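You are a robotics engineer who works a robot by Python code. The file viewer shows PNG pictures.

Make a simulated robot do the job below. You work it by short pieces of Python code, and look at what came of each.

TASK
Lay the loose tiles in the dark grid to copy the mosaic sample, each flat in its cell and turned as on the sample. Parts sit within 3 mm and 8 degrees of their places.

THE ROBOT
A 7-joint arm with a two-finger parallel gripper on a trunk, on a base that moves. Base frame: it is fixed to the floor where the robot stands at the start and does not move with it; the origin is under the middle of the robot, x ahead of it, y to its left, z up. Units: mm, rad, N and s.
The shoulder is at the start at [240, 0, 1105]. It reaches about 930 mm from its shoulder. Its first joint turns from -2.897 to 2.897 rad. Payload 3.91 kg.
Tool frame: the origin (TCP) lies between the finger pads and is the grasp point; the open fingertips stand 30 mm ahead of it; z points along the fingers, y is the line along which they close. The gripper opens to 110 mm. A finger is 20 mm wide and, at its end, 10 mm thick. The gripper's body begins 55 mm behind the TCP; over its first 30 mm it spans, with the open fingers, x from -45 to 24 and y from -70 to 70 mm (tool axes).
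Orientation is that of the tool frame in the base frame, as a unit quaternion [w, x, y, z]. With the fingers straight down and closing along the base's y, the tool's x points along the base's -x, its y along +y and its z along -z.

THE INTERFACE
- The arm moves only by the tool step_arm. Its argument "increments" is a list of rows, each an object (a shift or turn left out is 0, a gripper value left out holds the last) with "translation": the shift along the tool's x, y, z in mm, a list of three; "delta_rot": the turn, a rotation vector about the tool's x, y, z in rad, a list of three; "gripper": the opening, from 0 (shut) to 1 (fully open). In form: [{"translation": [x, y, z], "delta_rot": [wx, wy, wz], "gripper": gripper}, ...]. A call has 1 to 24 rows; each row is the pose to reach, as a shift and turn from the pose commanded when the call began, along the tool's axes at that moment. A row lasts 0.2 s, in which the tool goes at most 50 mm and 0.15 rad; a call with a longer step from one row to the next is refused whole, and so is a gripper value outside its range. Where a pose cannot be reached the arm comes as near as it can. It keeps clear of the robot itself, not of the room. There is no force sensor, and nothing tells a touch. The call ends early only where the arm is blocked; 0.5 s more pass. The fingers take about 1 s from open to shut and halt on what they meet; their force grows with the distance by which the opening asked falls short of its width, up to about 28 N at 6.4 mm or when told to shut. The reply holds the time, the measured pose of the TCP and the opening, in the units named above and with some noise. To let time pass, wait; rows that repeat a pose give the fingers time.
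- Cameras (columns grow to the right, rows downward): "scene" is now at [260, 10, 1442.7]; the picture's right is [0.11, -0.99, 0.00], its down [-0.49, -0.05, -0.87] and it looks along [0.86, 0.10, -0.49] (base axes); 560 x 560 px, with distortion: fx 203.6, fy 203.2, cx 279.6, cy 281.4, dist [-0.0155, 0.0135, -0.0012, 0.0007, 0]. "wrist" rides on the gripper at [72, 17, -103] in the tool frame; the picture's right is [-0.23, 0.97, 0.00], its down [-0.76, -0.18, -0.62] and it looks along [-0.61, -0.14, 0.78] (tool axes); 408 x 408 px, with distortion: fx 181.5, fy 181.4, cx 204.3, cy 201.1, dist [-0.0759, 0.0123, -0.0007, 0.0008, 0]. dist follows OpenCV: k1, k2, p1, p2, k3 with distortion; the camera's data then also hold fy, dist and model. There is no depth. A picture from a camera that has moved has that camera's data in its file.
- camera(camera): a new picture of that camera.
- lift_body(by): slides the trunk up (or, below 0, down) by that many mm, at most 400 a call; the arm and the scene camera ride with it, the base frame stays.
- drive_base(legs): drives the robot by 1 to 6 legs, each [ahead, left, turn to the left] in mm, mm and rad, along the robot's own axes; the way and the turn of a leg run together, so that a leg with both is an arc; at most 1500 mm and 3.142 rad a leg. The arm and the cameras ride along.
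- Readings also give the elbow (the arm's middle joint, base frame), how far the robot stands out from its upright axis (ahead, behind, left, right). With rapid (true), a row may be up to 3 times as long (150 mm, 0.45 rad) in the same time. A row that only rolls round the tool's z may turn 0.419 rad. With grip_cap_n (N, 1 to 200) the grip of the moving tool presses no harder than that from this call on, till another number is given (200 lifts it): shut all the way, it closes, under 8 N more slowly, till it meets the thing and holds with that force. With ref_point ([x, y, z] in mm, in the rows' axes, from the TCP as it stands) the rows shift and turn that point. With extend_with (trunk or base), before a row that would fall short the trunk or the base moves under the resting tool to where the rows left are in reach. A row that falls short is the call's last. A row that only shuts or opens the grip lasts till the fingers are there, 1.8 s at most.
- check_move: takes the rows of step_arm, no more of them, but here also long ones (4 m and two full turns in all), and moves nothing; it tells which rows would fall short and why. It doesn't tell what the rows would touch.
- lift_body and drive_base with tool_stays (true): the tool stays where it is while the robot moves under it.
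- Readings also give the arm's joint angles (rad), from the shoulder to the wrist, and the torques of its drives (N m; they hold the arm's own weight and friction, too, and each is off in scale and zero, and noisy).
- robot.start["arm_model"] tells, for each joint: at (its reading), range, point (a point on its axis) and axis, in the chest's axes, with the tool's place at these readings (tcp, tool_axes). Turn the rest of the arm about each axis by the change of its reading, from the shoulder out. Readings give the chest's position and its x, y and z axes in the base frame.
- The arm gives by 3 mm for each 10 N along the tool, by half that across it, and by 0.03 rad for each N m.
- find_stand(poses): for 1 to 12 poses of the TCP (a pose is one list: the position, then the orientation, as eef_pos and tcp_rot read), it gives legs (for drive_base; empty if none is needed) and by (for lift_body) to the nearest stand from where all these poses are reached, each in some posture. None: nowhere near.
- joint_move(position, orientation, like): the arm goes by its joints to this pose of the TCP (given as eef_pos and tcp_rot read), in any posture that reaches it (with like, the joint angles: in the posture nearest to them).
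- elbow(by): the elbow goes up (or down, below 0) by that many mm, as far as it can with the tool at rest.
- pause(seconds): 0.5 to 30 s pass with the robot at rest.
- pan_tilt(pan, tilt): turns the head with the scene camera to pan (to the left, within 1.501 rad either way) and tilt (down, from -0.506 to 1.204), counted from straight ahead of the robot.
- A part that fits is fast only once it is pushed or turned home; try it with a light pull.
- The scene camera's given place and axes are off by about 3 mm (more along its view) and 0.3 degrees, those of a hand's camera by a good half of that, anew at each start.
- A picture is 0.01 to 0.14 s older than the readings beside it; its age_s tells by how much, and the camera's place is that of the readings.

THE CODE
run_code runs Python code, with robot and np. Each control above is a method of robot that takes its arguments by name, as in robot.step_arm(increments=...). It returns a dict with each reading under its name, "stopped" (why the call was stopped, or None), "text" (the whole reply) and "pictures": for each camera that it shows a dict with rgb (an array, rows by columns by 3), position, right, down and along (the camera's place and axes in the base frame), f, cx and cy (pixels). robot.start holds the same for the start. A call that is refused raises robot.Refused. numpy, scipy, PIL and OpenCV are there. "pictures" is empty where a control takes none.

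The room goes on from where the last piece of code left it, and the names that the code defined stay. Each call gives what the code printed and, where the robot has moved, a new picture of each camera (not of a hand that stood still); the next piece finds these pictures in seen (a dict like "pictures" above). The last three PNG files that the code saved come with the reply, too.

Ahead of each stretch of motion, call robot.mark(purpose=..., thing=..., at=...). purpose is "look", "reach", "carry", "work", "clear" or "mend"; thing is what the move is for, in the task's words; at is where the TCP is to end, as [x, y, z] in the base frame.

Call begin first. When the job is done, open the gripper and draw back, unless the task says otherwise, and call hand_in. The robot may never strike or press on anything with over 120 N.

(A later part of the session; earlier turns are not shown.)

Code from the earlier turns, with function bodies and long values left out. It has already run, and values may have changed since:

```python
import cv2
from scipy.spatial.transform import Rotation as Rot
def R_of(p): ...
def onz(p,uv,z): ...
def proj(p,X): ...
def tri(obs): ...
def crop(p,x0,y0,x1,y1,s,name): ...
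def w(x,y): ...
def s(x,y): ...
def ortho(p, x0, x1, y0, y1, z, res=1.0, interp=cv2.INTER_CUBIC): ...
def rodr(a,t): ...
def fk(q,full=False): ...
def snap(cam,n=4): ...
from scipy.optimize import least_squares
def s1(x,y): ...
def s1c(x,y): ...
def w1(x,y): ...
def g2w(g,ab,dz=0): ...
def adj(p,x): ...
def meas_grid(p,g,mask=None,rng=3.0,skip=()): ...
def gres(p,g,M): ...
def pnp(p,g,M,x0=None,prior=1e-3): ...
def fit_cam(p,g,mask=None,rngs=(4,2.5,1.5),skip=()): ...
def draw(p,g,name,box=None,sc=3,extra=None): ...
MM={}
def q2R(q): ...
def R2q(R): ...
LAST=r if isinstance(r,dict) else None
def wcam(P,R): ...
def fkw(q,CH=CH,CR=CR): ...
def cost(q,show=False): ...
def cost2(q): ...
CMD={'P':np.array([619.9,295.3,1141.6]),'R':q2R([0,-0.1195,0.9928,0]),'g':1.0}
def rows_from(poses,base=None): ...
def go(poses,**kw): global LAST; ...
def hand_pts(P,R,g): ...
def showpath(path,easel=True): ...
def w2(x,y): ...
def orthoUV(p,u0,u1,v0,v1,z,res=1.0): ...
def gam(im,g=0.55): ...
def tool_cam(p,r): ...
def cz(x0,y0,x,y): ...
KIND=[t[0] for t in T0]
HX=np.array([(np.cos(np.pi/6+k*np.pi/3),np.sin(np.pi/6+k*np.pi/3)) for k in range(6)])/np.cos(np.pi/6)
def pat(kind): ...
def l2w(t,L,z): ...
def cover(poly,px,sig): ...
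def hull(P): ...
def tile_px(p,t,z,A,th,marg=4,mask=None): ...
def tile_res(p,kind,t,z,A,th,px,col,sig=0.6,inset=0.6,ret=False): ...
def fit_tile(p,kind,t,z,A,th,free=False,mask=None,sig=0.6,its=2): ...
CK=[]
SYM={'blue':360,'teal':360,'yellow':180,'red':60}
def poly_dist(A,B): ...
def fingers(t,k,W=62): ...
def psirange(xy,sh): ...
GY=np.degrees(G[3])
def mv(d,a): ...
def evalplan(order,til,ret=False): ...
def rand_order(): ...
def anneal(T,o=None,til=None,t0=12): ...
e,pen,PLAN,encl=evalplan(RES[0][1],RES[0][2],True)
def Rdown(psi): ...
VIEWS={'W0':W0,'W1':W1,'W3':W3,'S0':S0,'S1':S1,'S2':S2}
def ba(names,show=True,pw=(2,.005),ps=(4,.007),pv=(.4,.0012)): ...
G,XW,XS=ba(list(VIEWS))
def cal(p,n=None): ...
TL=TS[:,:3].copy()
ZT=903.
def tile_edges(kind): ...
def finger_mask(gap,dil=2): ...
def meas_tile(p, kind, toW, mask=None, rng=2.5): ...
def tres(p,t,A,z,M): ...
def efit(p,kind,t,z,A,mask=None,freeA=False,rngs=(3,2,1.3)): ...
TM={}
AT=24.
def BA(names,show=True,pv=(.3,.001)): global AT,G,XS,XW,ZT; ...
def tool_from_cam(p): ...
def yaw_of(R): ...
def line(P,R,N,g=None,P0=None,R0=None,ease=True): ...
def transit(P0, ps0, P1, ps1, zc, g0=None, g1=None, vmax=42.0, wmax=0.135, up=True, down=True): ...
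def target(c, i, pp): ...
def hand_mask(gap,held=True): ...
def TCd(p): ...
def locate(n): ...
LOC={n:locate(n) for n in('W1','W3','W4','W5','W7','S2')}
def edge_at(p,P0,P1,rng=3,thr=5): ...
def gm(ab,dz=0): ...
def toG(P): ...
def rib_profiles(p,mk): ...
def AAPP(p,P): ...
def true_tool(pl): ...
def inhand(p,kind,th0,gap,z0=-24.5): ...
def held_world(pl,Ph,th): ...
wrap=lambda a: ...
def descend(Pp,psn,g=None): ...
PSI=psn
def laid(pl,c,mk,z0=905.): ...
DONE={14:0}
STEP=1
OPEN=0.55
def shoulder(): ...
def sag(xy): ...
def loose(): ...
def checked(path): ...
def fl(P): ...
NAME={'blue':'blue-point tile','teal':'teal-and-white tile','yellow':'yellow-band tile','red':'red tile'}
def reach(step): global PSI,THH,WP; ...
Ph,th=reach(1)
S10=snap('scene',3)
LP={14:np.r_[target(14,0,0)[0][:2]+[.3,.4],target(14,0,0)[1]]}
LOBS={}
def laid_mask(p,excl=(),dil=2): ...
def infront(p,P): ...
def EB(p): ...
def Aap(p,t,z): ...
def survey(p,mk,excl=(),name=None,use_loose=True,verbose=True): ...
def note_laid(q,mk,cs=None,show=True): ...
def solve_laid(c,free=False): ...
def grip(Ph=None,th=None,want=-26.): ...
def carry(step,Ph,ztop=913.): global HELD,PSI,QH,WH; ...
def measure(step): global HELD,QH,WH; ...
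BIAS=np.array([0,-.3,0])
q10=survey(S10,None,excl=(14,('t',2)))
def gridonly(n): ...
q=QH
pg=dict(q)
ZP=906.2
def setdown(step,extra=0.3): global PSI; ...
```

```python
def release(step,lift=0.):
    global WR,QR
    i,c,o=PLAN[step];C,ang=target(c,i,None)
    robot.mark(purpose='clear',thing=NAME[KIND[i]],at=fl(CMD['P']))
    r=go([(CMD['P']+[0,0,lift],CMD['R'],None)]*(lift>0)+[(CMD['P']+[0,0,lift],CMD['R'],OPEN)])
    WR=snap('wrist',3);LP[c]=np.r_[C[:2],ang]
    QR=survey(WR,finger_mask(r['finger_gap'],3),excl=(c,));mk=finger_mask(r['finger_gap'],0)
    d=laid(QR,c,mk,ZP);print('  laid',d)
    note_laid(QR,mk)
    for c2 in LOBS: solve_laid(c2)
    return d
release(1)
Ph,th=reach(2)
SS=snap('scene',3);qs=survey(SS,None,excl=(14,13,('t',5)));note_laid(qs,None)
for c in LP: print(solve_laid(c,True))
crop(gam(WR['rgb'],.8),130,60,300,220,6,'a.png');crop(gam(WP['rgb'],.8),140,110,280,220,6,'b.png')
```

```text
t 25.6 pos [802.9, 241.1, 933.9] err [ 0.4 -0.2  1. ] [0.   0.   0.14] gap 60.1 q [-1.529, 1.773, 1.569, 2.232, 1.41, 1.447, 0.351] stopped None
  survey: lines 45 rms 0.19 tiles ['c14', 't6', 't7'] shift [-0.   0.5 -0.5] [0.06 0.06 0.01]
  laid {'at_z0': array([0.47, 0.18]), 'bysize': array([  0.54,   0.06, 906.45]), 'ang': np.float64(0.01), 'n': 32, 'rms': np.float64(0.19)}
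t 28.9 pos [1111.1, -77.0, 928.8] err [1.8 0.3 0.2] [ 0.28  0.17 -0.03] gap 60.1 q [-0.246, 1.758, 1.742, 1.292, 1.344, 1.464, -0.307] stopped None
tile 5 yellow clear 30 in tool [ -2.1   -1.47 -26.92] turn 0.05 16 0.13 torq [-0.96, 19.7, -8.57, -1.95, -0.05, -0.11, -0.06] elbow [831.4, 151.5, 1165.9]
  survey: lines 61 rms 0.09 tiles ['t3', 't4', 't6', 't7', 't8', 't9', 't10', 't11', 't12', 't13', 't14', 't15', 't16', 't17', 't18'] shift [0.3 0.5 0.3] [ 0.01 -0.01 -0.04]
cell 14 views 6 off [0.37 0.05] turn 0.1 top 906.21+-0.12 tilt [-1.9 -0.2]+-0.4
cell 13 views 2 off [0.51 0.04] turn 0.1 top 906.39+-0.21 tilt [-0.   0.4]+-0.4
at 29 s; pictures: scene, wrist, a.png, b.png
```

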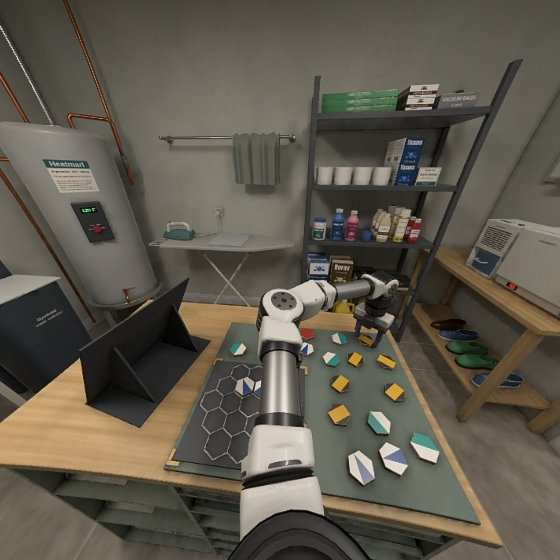

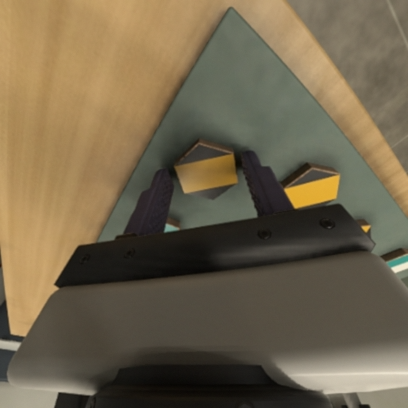

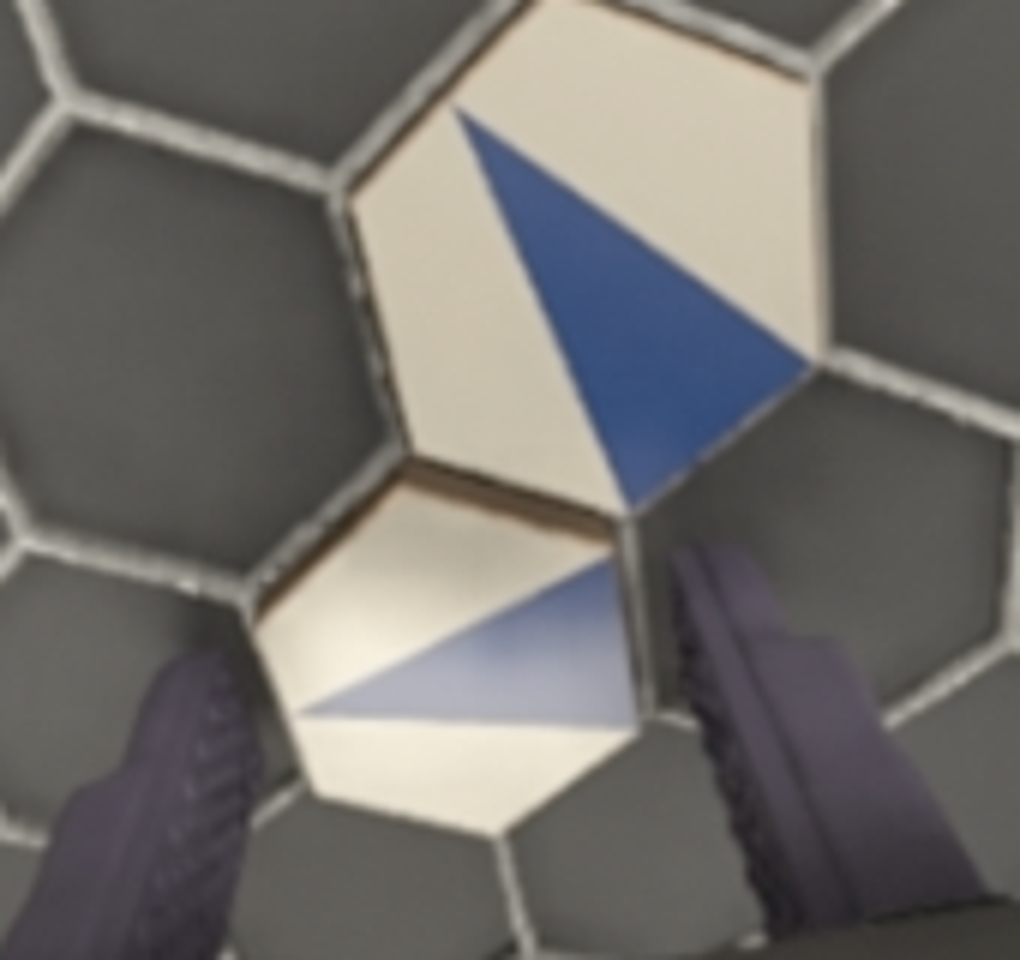

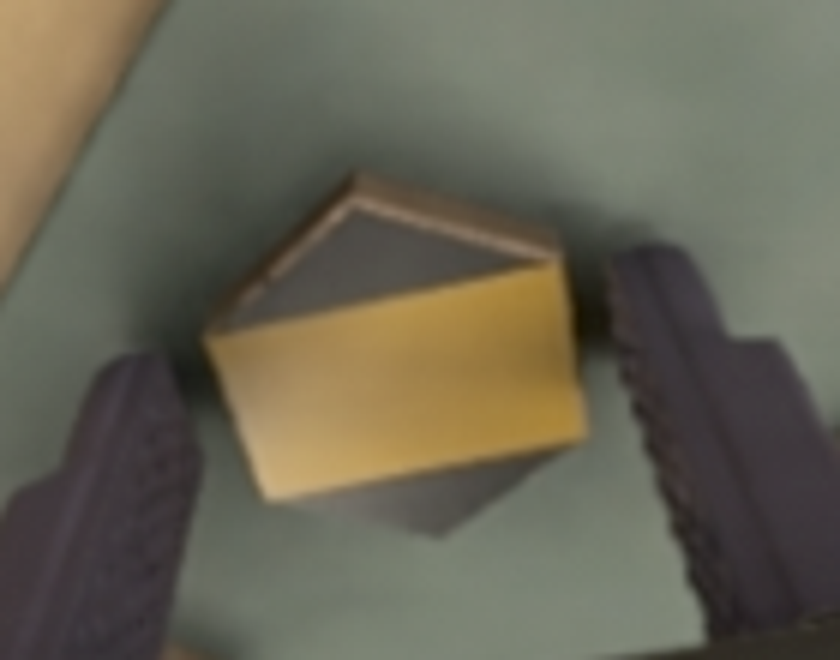

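```python
def inhand_fixed(p,kind,th0,gap,z,x0=0.):
    q=TCd(p);mk=finger_mask(gap,0);x=np.array([x0,-.8,th0,AAPP(q,np.array([0,0,z]))]);A0=x[3]
    for rg in (3,2,1.4):
        M=meas_tile(q,kind,lambda L:l2w(x,L*x[3],z),mk,rg)
        x=least_squares(lambda y:np.r_[tres(q,y,y[3],z,M)/.3,(y[3]-A0)/.3,(y[1]+.8)/.3,(y[2]-th0)/.02],x,loss='soft_l1',f_scale=1.5,x_scale=[1,1,.04,1]).x
    return np.r_[x[:2],z],x[2],len(M),tres(q,x,x[3],z,M).std(),x[3]-A0
def grip(Ph,want=-26.):
    global HOLD,THH
    i=PLAN[STEP][0];rows=[];dz=want-Ph[2];z=Ph[2]
    if abs(dz)>.85: rows.append((CMD['P']+[0,0,-dz],CMD['R'],OPEN));print('  height set by',-dz);z=want
    P=rows[0][0] if rows else CMD['P']
    robot.mark(purpose='reach',thing=NAME[KIND[i]],at=fl(P))
    r=go(rows+[(P,CMD['R'],0.0)])
    assert 45.5<r['finger_gap']<49,r['finger_gap']
    THH=np.pi/2+round((THH-np.pi/2)/(np.pi/3))*np.pi/3
    p=snap('wrist',2);Pq,th,n_,e,dA=inhand_fixed(p,KIND[i],THH,r['finger_gap'],z,Ph[0])
    print('  gripped',Pq.round(2),np.degrees(wrap(th-THH)).round(2),n_,e.round(2),'dA',dA.round(2));HOLD=Pq
    return Pq
def measure(step):
    global WH,QH,HELD
    i,c,o=PLAN[step];C,ang=target(c,i,None);r=LAST
    WH=snap('wrist',3);mk=hand_mask(r['finger_gap']);QH=survey(WH,mk)
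    Ph,th,n_,e,dA=inhand_fixed(WH,KIND[i],THH,r['finger_gap'],HOLD[2],HOLD[0])
    Pt,Rt=true_tool(QH);Pw,aw=held_world(QH,Ph,th);sy=360/SYM[KIND[i]];da=wrap((aw-ang)*sy)/sy
    print('  held',Ph.round(2),np.degrees(wrap(th-THH)).round(2),n_,e.round(2),'dA',dA.round(2),'| tool-cmd',(Pt-CMD['P']).round(2),np.degrees(Rot.from_matrix(Rt@CMD['R'].T).as_rotvec()).round(2))
    print('  tile-cell',(Pw[:2]-C[:2]).round(2),'top',Pw[2].round(2),'turn',np.degrees(da).round(2),'torq',r['joint torques'])
    HELD=(Pw,da,Ph);note_laid(QH,mk)
    assert np.linalg.norm(Ph-HOLD)<1.0,'slip?'
    return HELD
BIAS=np.array([-.4,-.6,0.3])
STEP=2;Pq=grip(Ph);carry(2,Pq)
crop(gam(WH['rgb'],.8),130,60,300,220,6,'a.png')
```

```text
height set by -0.9186941859811526
t 30.2 pos [1110.1, -77.3, 926.9] err [ 0.8 -0.  -0.7] [ 0.14  0.08 -0.03] gap 47.4 q [-0.246, 1.756, 1.744, 1.293, 1.346, 1.463, -0.309] stopped None
  gripped [ -2.18  -0.8  -26.  ] -0.02 8 0.04 dA 0.05
t 33.2 pos [853.6, 227.3, 939.0] err [-0.5 -0.1 -0.8] [-0.1  -0.13 -0.26] gap 47.4 q [-1.367, 1.881, 1.644, 2.121, 1.339, 1.346, -0.71] stopped None
  survey: lines 15 rms 0.20 tiles ['c13', 't6', 't7'] shift [-0.1  0.8  2.3] [-0.07 -0.02  0.05]
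  held [ -2.15  -0.8  -26.  ] 0.01 8 0.04 dA 0.12 | tool-cmd [-0.56  0.77 -1.22] [-0.02 -0.2  -0.38]
  tile-cell [-0.82  0.03] top 912.53 turn -0.37 torq [-0.66, 13.57, -8.51, -2.2, -0.12, -0.04, -0.01]
at 33 s; pictures: scene, wrist, a.png
```

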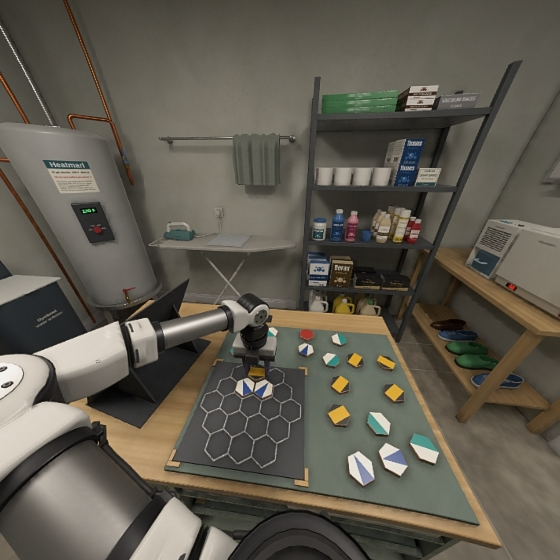

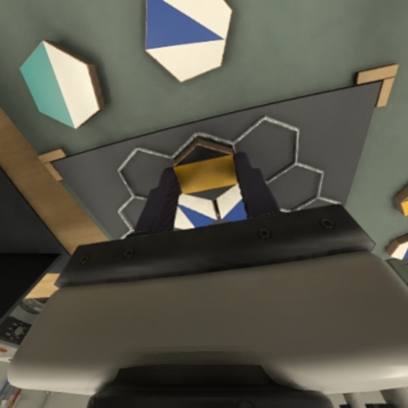

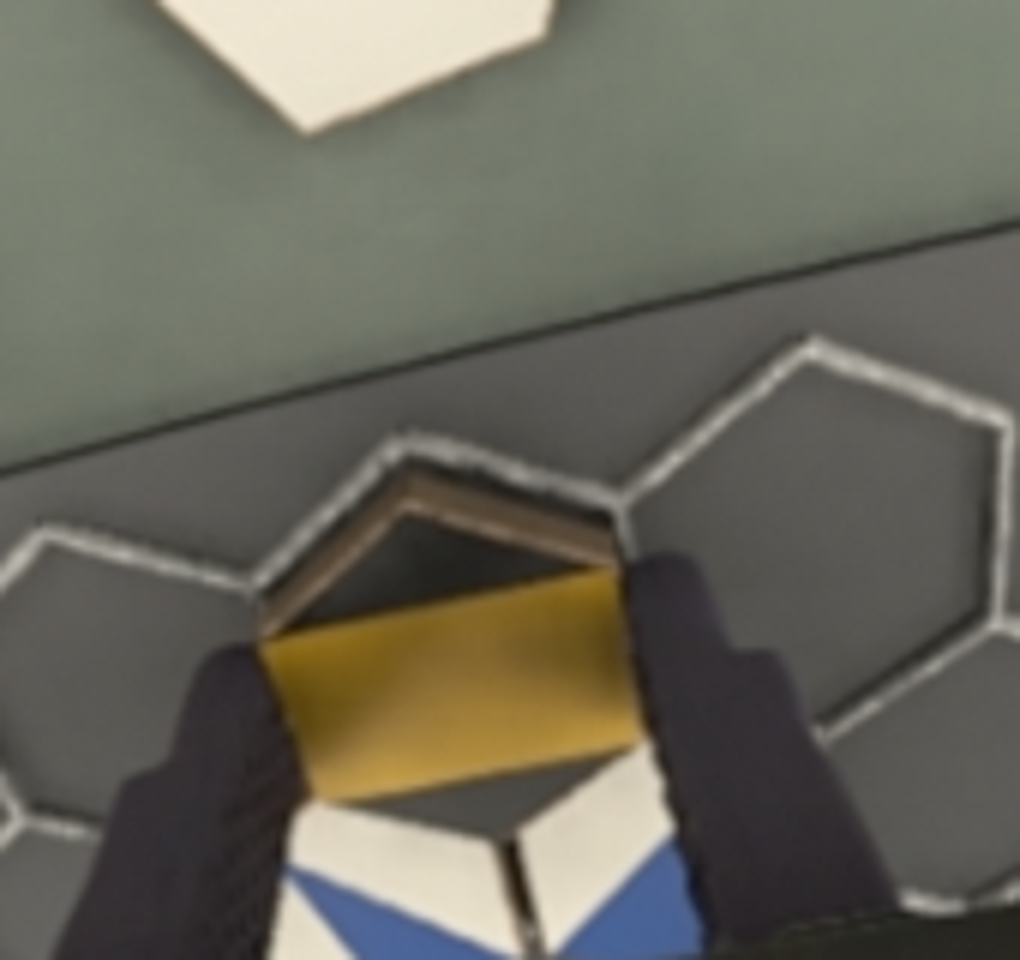

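```python
setdown(2,0.2)
crop(gam(WH['rgb'],.8),130,100,300,220,6,'a.png')
```

```text
t 34.1 pos [853.4, 227.8, 932.6] err [-1.5  0.4 -1. ] [ 0.    0.   -0.18] gap 47.4 q [-1.361, 1.876, 1.66, 2.121, 1.351, 1.339, -0.723] stopped None
  survey: lines 15 rms 0.17 tiles ['t6', 't7'] shift [-0.1  0.5  0.4] [-0.   -0.06 -0.05]
  held [ -2.16  -0.8  -26.  ] 0.05 8 0.04 dA 0.12 | tool-cmd [-1.25  1.18 -1.21] [-0.03 -0.08 -0.25]
  tile-cell [-0.73  0.39] top 906.41 turn 0.17 torq [-0.52, 13.37, -8.52, -1.98, -0.06, -0.1, -0.03]
at 34 s; pictures: scene, wrist, a.png
```

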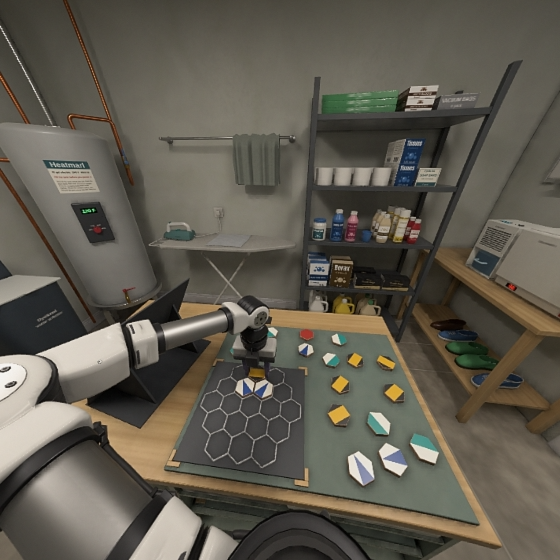

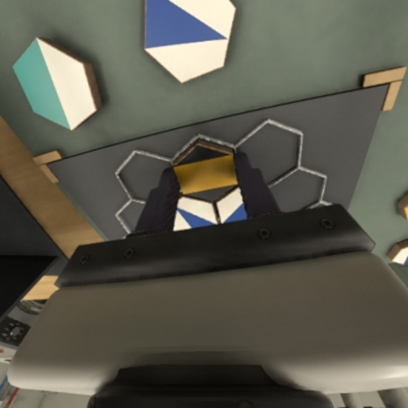

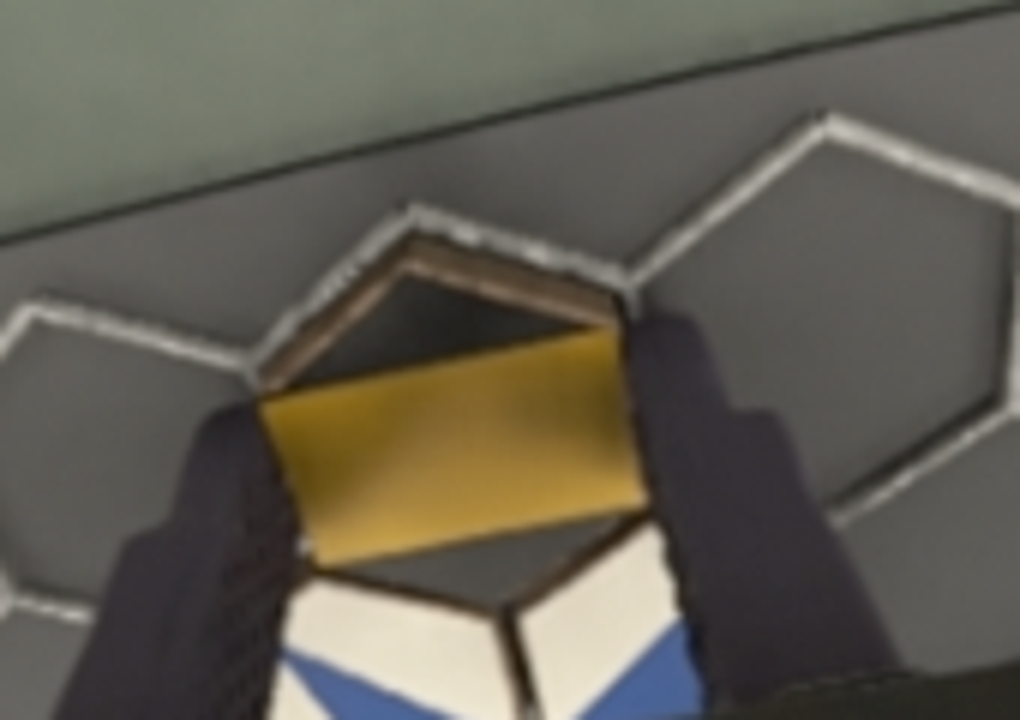

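```python
release(2)
crop(gam(WR['rgb'],.8),130,100,300,220,5,'a.png')
STEP=3;Ph,th=reach(3)
print('geometry depth',CMD['P'][2]+sag(CMD['P'][:2])-ZT,'reading',LAST['eef_pos'][2]-ZT, tool_from_cam(WP)[0][2]-ZT)
SS=snap('scene',3);qs=survey(SS,None,excl=tuple(LP)+(('t',3),));note_laid(qs,None)
for c in LP: print(solve_laid(c,True))
crop(gam(WP['rgb'],.8),140,110,280,220,6,'b.png')
```

```text
t 34.9 pos [856.2, 227.5, 932.5] err [ 1.3  0.1 -1.1] [ 0.    0.   -0.18] gap 60.3 q [-1.36, 1.874, 1.66, 2.115, 1.351, 1.339, -0.721] stopped None
  survey: lines 15 rms 0.35 tiles ['c14', 'c13', 't6', 't7'] shift [0.1 1.1 1. ] [-0.   -0.08  0.04]
  laid {'at_z0': array([0.17, 0.52]), 'bysize': array([  0.07,   0.52, 906.03]), 'ang': np.float64(-0.04), 'n': 16, 'rms': np.float64(0.09)}
t 37.2 pos [1065.8, 128.6, 927.7] err [-0.7 -0.3 -0.7] [ 0.02 -0.11 -0.26] gap 60.3 q [-0.689, 1.805, 1.761, 1.491, 1.321, 1.403, -0.789] stopped None
tile 3 red clear 41 in tool [  2.04  -1.82 -25.04] turn -1.35 18 0.15 torq [-0.28, 18.52, -8.76, -2.42, -0.01, -0.09, -0.05] elbow [738.5, 274.8, 1183.7]
geometry depth 26.0 reading 26.67447396183593 26.41118947596692
  survey: lines 49 rms 0.10 tiles ['t1', 't4', 't6', 't7', 't8', 't9', 't10', 't11', 't12', 't13', 't14', 't15', 't16', 't17', 't18'] shift [-0.2  0.   0.2] [-0.01 -0.   -0.02]
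cell 14 views 8 off [0.35 0.01] turn 0.0 top 906.39+-0.10 tilt [-1.  -0.1]+-0.3
cell 13 views 4 off [ 0.51 -0.04] turn -0.0 top 906.48+-0.13 tilt [0.  0.4]+-0.3
cell 17 views 2 off [0.51 0.68] turn 0.5 top 906.85+-0.24 tilt [ 0.6 -1.2]+-0.9
at 37 s; pictures: scene, wrist, a.png, b.png
```

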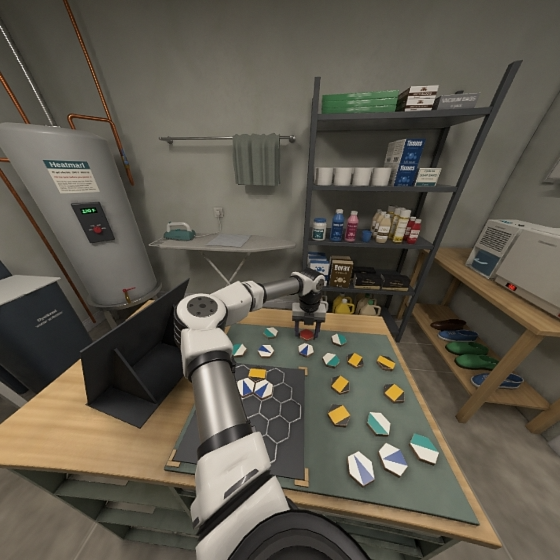

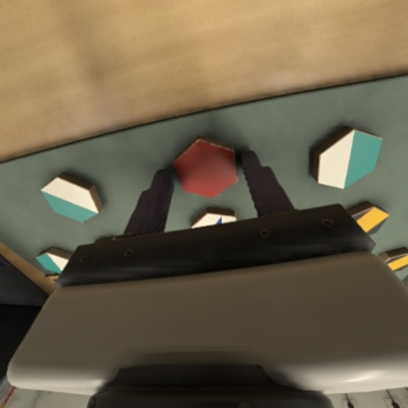

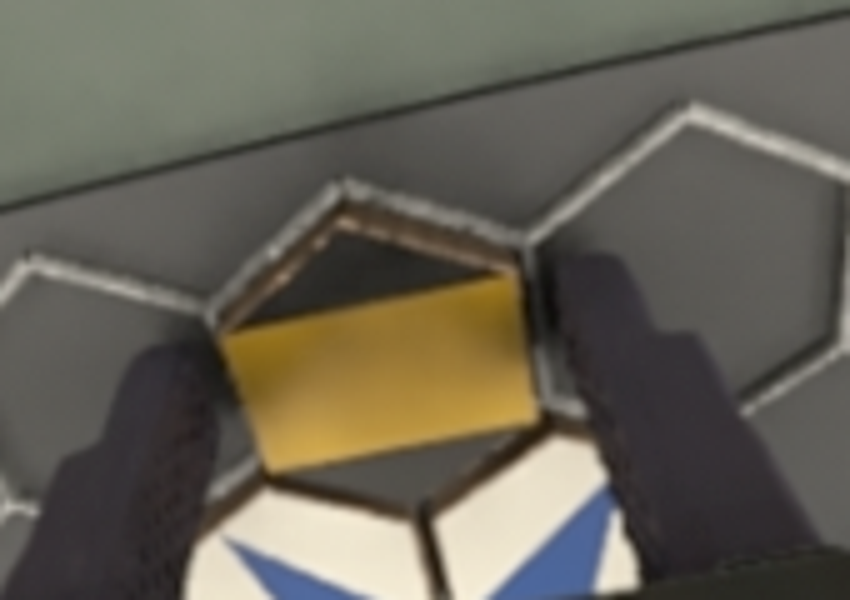

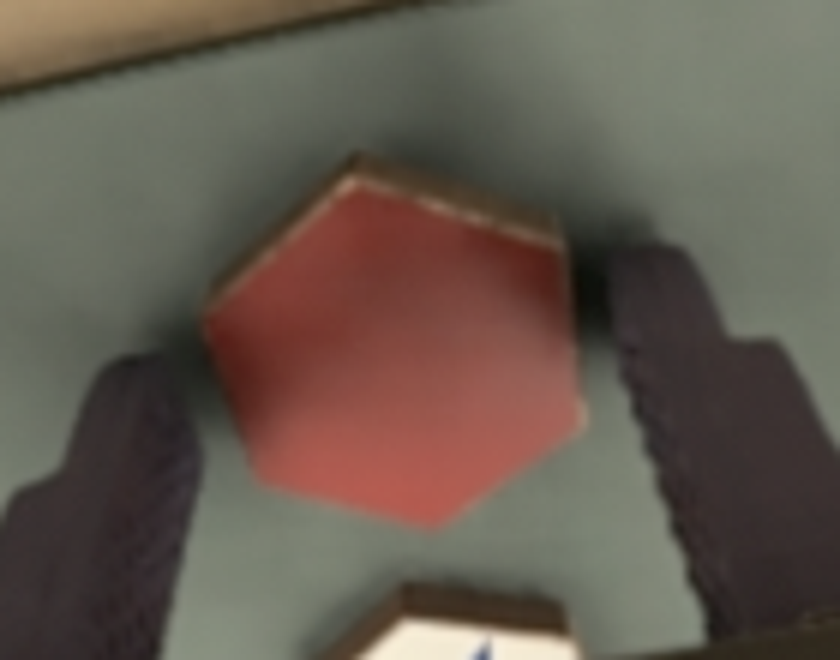

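```python
_meas_tile=meas_tile
def meas_tile(p,kind,toW,mask=None,rng=2.5):
    if kind=='red':
        im=p['rgb'].astype(float);d=(im[...,0]-im[...,1])/(im[...,0]+im[...,1]+20)*400
        p=dict(p);p['rgb']=np.dstack([d,d,d])
    return _meas_tile(p,kind,toW,mask,rng)
print(inhand(WP,'red',THH,60.3,-26.))
def depth_from_neighbours(p,i):
    # height of the tool over the loose tiles' tops, from the size of each white tile in view
    q=cal(p);mk=finger_mask(p['gap'],2);out=[]
    for j in loose():
        if KIND[j]=='red' or not infront(q,np.r_[TL[j,:2],ZT]): continue
        x,M=efit(q,KIND[j],TL[j],ZT,Aap(q,TL[j],ZT),mk,True,(4,2,1.3))
        if x is not None and len(M)>=(24 if KIND[j]!='yellow' else 15):
            k=Aap(q,x,ZT)/x[3];P=q['position']+(np.r_[x[:2],ZT]-q['position'])*k
            Pt,Rt=true_tool(q);out.append((j,round(float(Pt[2]-P[2]),2)))
    return out
print(depth_from_neighbours(WP,3))
Ph=np.array([1.3,-1.8,-26.3])
Pq=grip(Ph);carry(3,Pq)
crop(gam(WH['rgb'],.8),130,60,300,220,6,'a.png')
```

```text
(array([ -0.78476734,  -1.11841627, -28.4227807 ]), np.float64(1.5471908672928734), 22, np.float64(0.2978259522311022))
[(1, 27.18), (4, 26.08)]
t 38.3 pos [1066.0, 128.3, 927.7] err [-0.5 -0.6 -0.7] [ 0.03 -0.23 -0.26] gap 47.4 q [-0.689, 1.805, 1.761, 1.491, 1.321, 1.403, -0.789] stopped None
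  gripped [  0.35  -0.71 -26.3 ] -0.96 16 0.09 dA -0.48
t 40.9 pos [765.2, 205.1, 939.5] err [ 1.1 -0.4 -0.4] [0.   0.   0.19] gap 47.4 q [-1.604, 1.838, 1.539, 2.395, 1.365, 1.396, -0.78] stopped None
  survey: lines 38 rms 0.25 tiles ['c14', 'c13', 'c17'] shift [-0.3  1.7  0.7] [-0.01  0.06  0.16]
  held [  0.15  -0.67 -26.3 ] -0.78 16 0.08 dA -0.39 | tool-cmd [-0.28  0.89 -0.29] [-0.1   0.02  0.14]
  tile-cell [-0.87  0.18] top 913.31 turn -0.64 torq [-0.9, 12.01, -7.28, -2.38, -0.14, -0.03, 0.03]
at 41 s; pictures: scene, wrist, a.png
```

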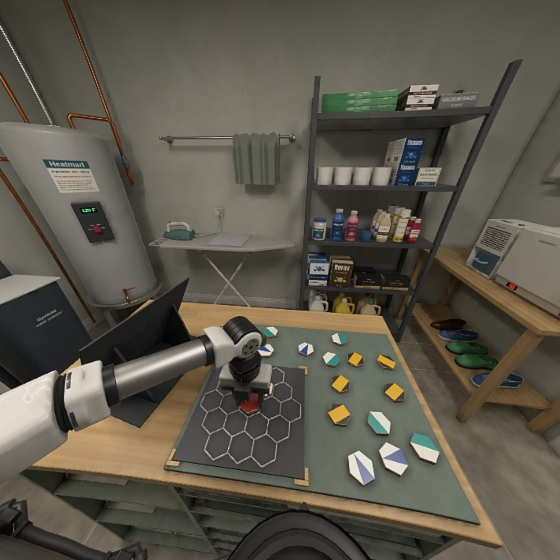

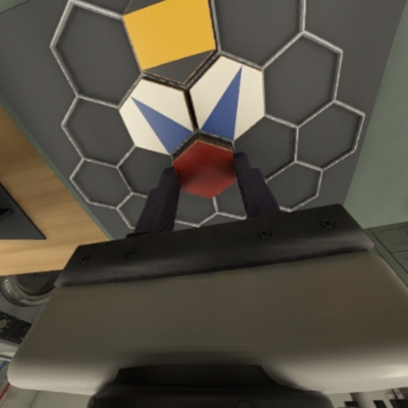

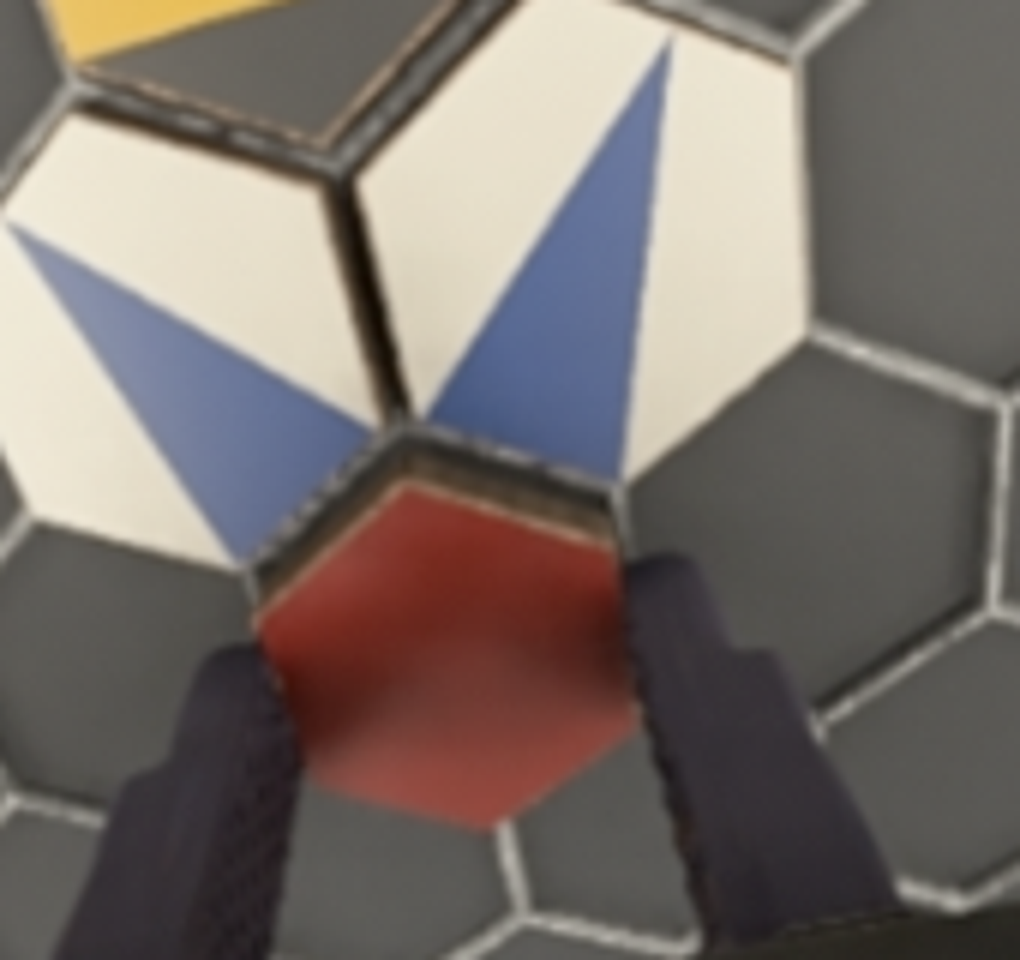

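```python
Pw,da,Ph_=HELD
HELD=(Pw+0.45*CMD['R'][:,0],da*0.4,Ph_)
setdown(3,0.2)
crop(gam(WH['rgb'],.8),130,100,300,220,6,'a.png')
```

```text
t 41.7 pos [764.2, 205.2, 933.6] err [-0.3  0.   0.6] [ 0.    0.   -0.06] gap 47.4 q [-1.6, 1.831, 1.56, 2.398, 1.384, 1.388, -0.785] stopped None
  survey: lines 40 rms 0.22 tiles ['c14', 'c13', 'c17'] shift [-0.4  1.   1.3] [-0.09  0.06 -0.01]
  held [  0.1   -0.67 -26.3 ] -0.79 16 0.09 dA -0.34 | tool-cmd [-0.6   1.1  -0.17] [-0.09  0.06 -0.07]
  tile-cell [-0.82  0.1 ] top 906.52 turn -0.61 torq [-0.91, 11.64, -7.12, -1.74, -0.07, 0.02, 0.0]
at 42 s; pictures: scene, wrist, a.png
```

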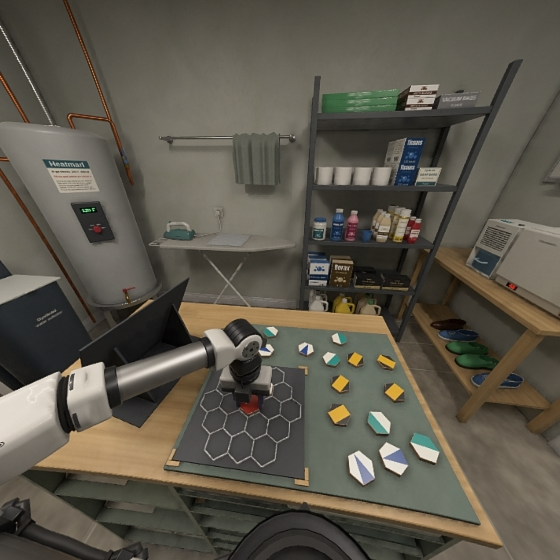

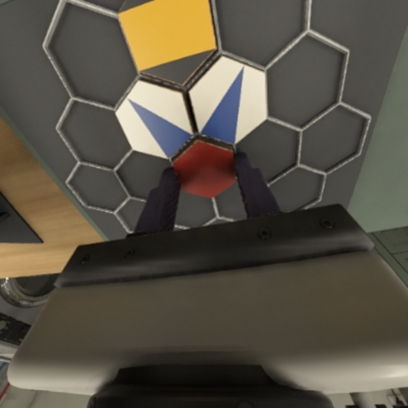

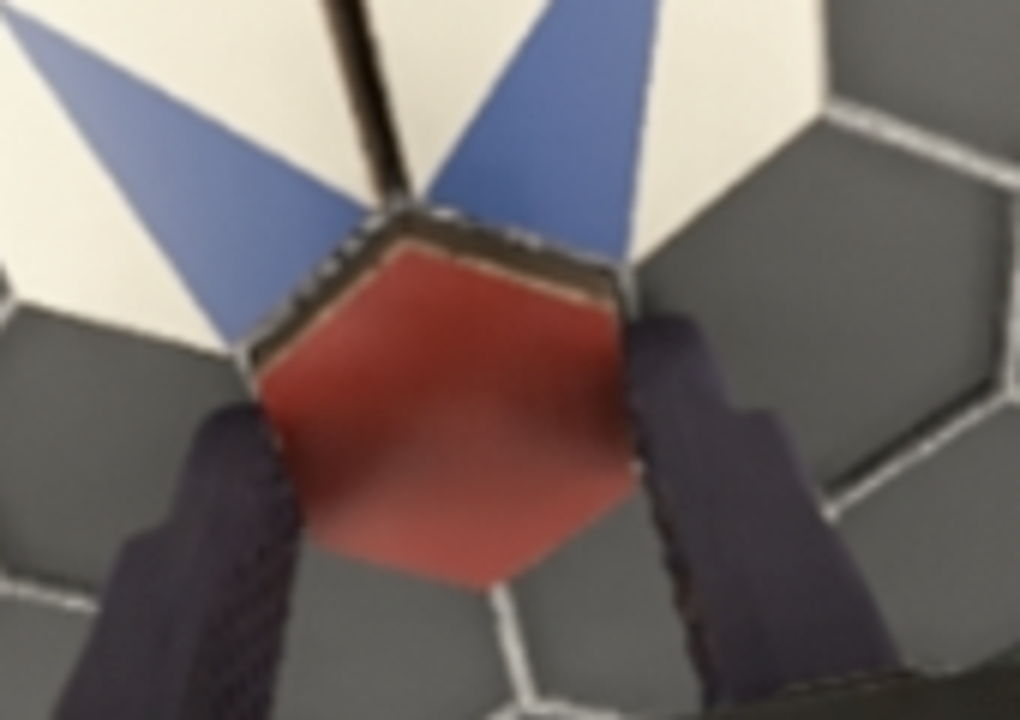

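```python
def pickinfo(step,Ph):
    i=PLAN[step][0]
    geo=CMD['P'][2]+sag(CMD['P'][:2])-ZT;nb=[d for j,d in depth_from_neighbours(WP,i) if j!=i and abs(d-geo)<3]
    vals=[geo,-Ph[2]]+nb;wt=[1/.5**2,1/(.45 if KIND[i]=='blue' else .65)**2]+[1/.8**2]*len(nb)
    z=-np.average(vals,weights=wt);cam=TCd(WP)['position'];P=cam+(Ph-cam)*(z-cam[2])/(Ph[2]-cam[2])
    print('  depth',np.round(vals,2),'->',P.round(2));assert np.abs(P[:2]).max()<4.5 and -28.5<z<-23.5
    return P
def scene_check(step,show=True):
    global SS
    SS=snap('scene',3);qs=survey(SS,None,excl=tuple(LP)+(('t',PLAN[step][0]),),verbose=False)
    return qs
def cycle(step):
    global STEP
    STEP=step;Ph,th=reach(step);P=pickinfo(step,Ph);Pq=grip(P);carry(step,Pq)
release(3)
crop(gam(WR['rgb'],.8),130,100,300,220,5,'a.png')
cycle(4)
crop(gam(WP['rgb'],.8),140,110,280,220,5,'b.png');crop(gam(WH['rgb'],.8),130,100,300,220,5,'c.png')
```

```text
t 42.4 pos [764.3, 205.4, 932.0] err [-0.2  0.2 -1. ] [ 0.    0.   -0.06] gap 60.6 q [-1.6, 1.831, 1.564, 2.398, 1.388, 1.386, -0.785] stopped None
  survey: lines 36 rms 0.24 tiles ['c14', 'c13', 'c17'] shift [0.2 0.8 0.4] [-0.06  0.04 -0.01]
  laid {'at_z0': array([-0.66,  0.43]), 'bysize': array([ -1.65,   0.41, 904.48]), 'ang': np.float64(-0.66), 'n': 23, 'rms': np.float64(0.39)}
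t 45.1 pos [834.6, -106.6, 928.1] err [ 0.1 -0.6  0.8] [-0.13 -0.1  -0.09] gap 60.6 q [-0.572, 1.855, 1.621, 2.309, 1.389, 1.342, -1.276] stopped None
tile 15 teal clear 23 in tool [ -1.    -0.31 -25.61] turn -1.15 20 0.18 torq [-0.92, 11.94, -7.55, -1.83, -0.01, -0.07, -0.04] elbow [764.1, 240.7, 1204.9]
  depth [26.   25.61 25.77 24.55] -> [ -1.01  -0.3  -25.63]
t 46.3 pos [834.5, -106.5, 928.0] err [ 0.  -0.5  0.7] [-0.23  0.02 -0.09] gap 47.5 q [-0.572, 1.855, 1.621, 2.309, 1.389, 1.342, -1.276] stopped None
  gripped [ -0.6   -0.61 -25.63] -0.82 14 0.18 dA 0.15
t 48.9 pos [865.2, 175.6, 940.0] err [-0.1 -0.1  0.7] [-0.05 -0.11  0.04] gap 47.3 q [-1.267, 1.707, 1.536, 2.168, 1.44, 1.522, 0.145] stopped None
  survey: lines 31 rms 0.19 tiles ['t1', 't6', 't7'] shift [ 0.6  0.5 -0. ] [ 0.03 -0.01 -0.13]
  held [ -0.49  -0.56 -25.63] -0.64 17 0.15 dA 0.07 | tool-cmd [-0.93  1.04 -0.59] [ 0.07 -0.14  0.2 ]
  tile-cell [-1.13  0.46] top 913.12 turn -0.44 torq [-0.21, 13.39, -8.11, -1.12, -0.08, -0.07, -0.04]
at 49 s; pictures: scene, wrist, a.png, b.png, c.png
```

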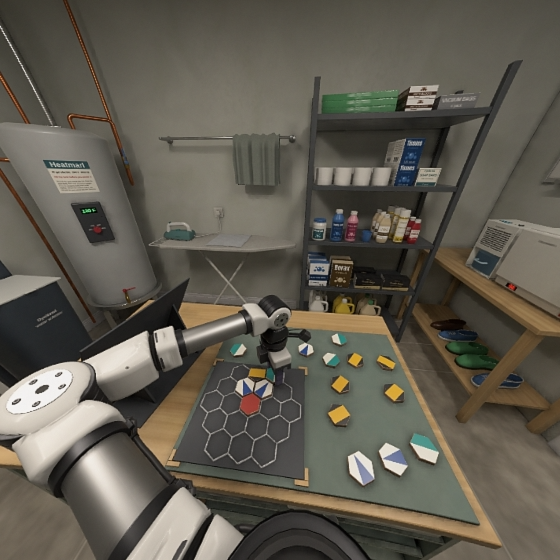

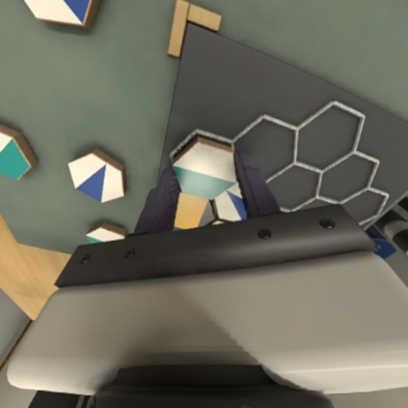

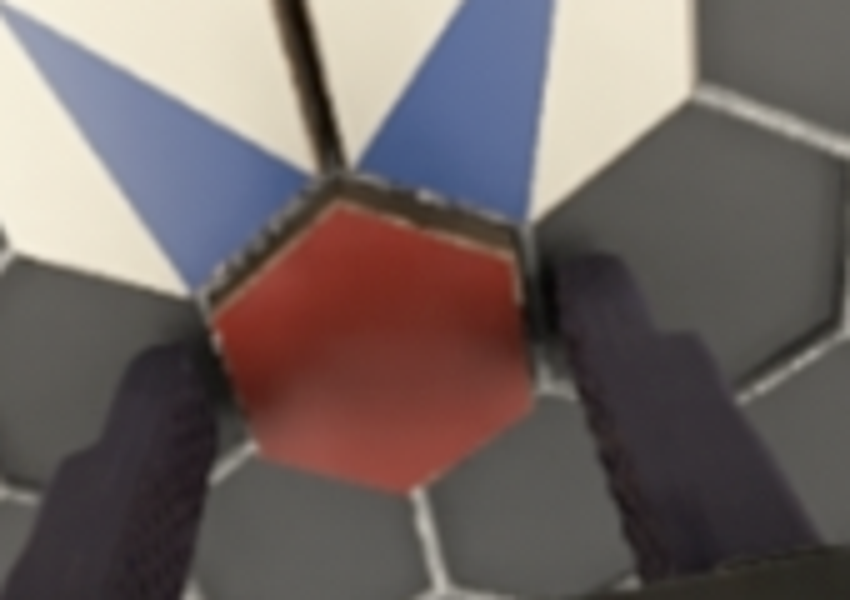

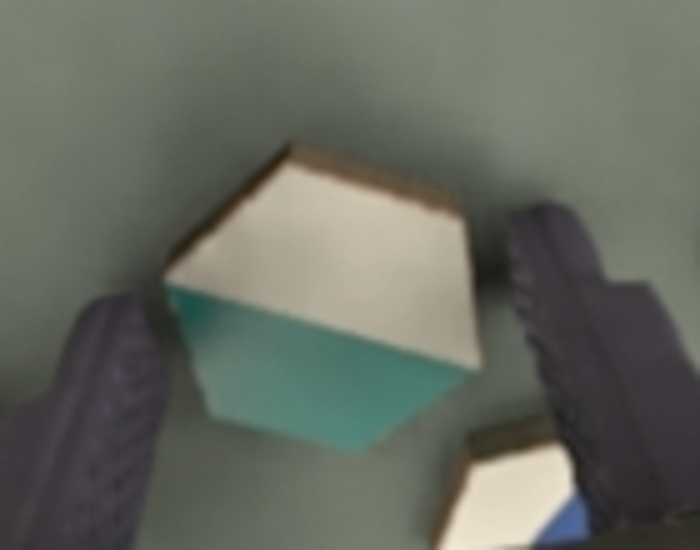

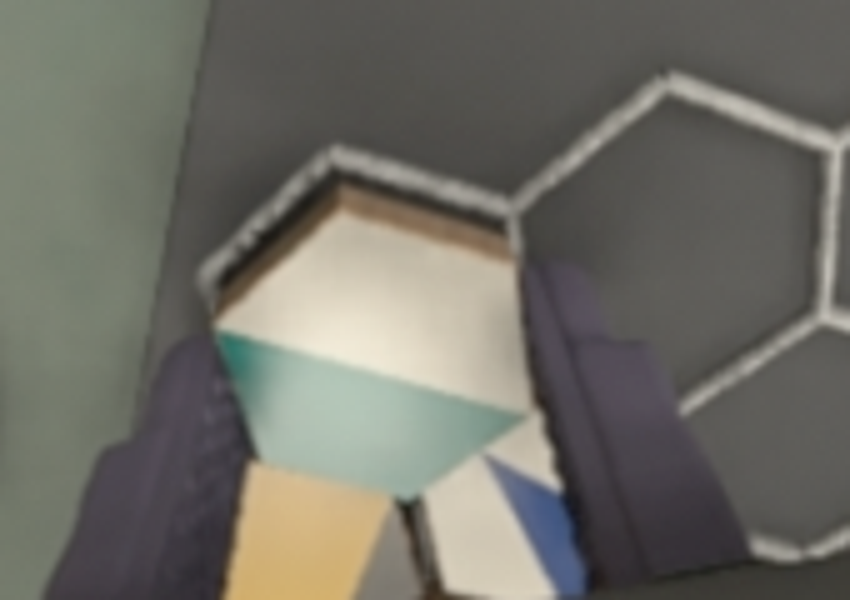

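```python
def seated():
    Pw,da,Ph=HELD;c=PLAN[STEP][1];C,_=target(c,0,0)
    ok=np.linalg.norm(Pw[:2]-C[:2])<1.15 and Pw[2]<ZP+1.3 and abs(da)<np.radians(1.5)
    if not ok: print('NOT CLEARLY SEATED')
    return ok
def finish(step):
    setdown(step,0.2)
    if not seated(): crop(gam(WH['rgb'],.8),130,100,300,220,6,'a.png');return False
    release(step);crop(gam(WR['rgb'],.8),130,100,300,220,4,'a.png');return True
if finish(4):
    cycle(5);crop(gam(WH['rgb'],.8),130,100,300,220,4,'c.png')
```

```text
t 49.7 pos [866.6, 174.9, 933.1] err [ 0.2 -0.4  0.5] [ 0.02 -0.26 -0.3 ] gap 47.3 q [-1.264, 1.695, 1.541, 2.164, 1.454, 1.525, 0.143] stopped None
  survey: lines 26 rms 0.09 tiles ['t1', 't7'] shift [ 0.6  0.4 -0.5] [ 0.02 -0.05  0.  ]
  held [ -0.63  -0.62 -25.63] -0.54 20 0.11 dA 0.14 | tool-cmd [-0.16  0.67  1.16] [ 0.09 -0.23 -0.22]
  tile-cell [ 0.66 -0.31] top 908.14 turn -0.32 torq [0.68, 12.3, -7.85, -1.37, -0.08, -0.4, -0.02]
NOT CLEARLY SEATED
at 50 s; pictures: scene, wrist, a.png
```

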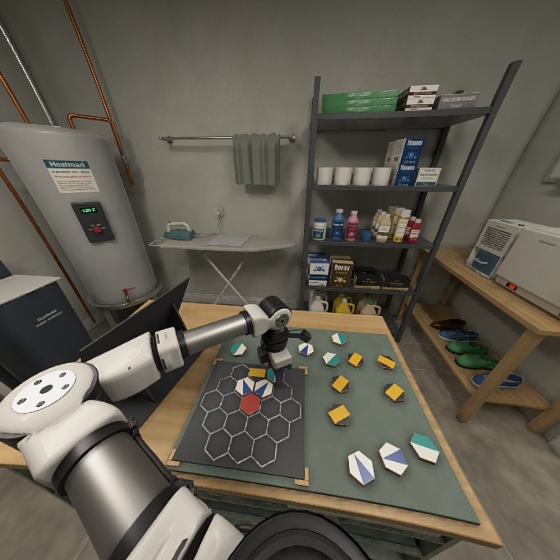

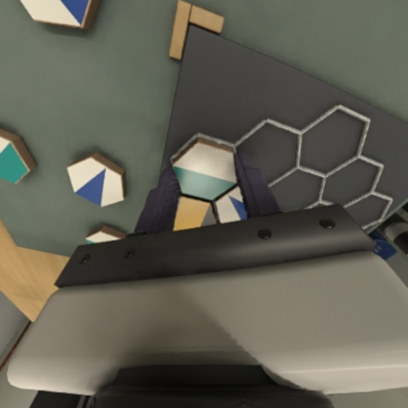

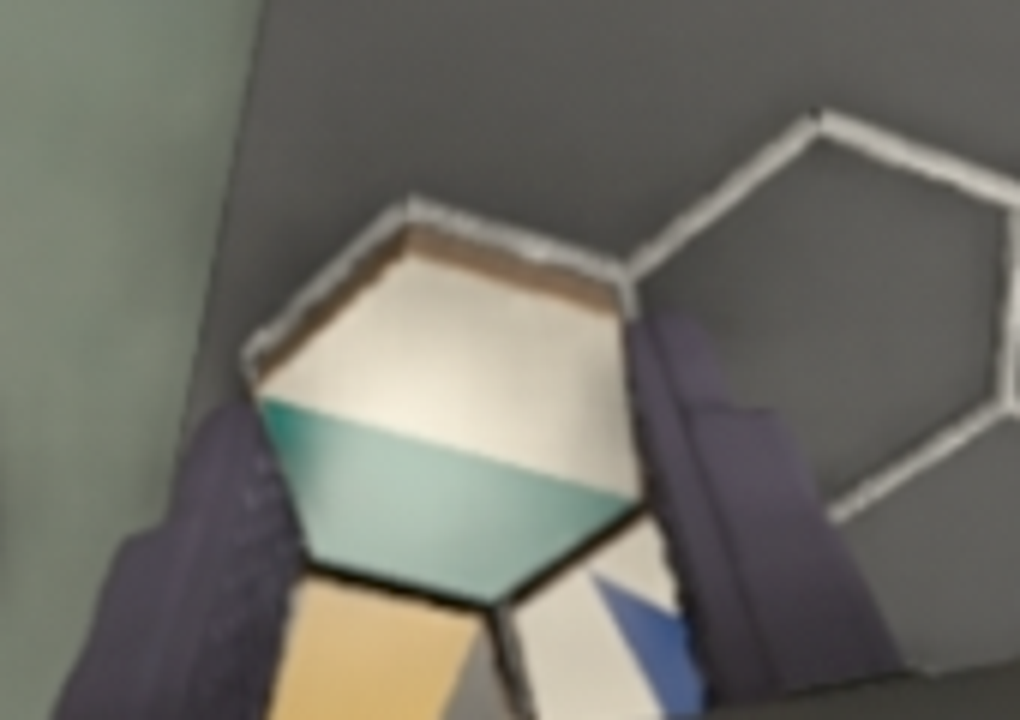

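```python
def nudge(step,gain=1.2,dz=0.):
    global PSI
    i,c,o=PLAN[step];C,ang=target(c,i,None);Pw,da,Ph=HELD
    Pp=CMD['P']+np.r_[(C[:2]-Pw[:2])*gain,dz];psn=PSI-da*.5
    robot.mark(purpose='carry',thing=NAME[KIND[i]],at=fl(Pp))
    r=go([(Pp,Rdown(psn),None)]*2);PSI=psn
    return measure(step)
nudge(4,1.3)
crop(gam(WH['rgb'],.8),130,100,300,220,6,'a.png')
```

```text
t 50.4 pos [865.8, 176.4, 932.4] err [ 0.2  0.7 -0.2] [ 0.17 -0.19  0.15] gap 47.3 q [-1.264, 1.695, 1.545, 2.166, 1.457, 1.524, 0.133] stopped None
  survey: lines 24 rms 0.08 tiles ['t1', 't7'] shift [ 0.9  0.5 -0. ] [ 0.03 -0.08  0.08]
  held [ -0.63  -0.64 -25.63] -0.49 20 0.12 dA 0.13 | tool-cmd [ 0.29  0.72 -0.05] [ 0.2  -0.17  0.07]
  tile-cell [0.21 0.16] top 906.93 turn 0.18 torq [0.43, 13.31, -8.63, -1.62, -0.13, -0.25, -0.01]
at 50 s; pictures: scene, wrist, a.png
```

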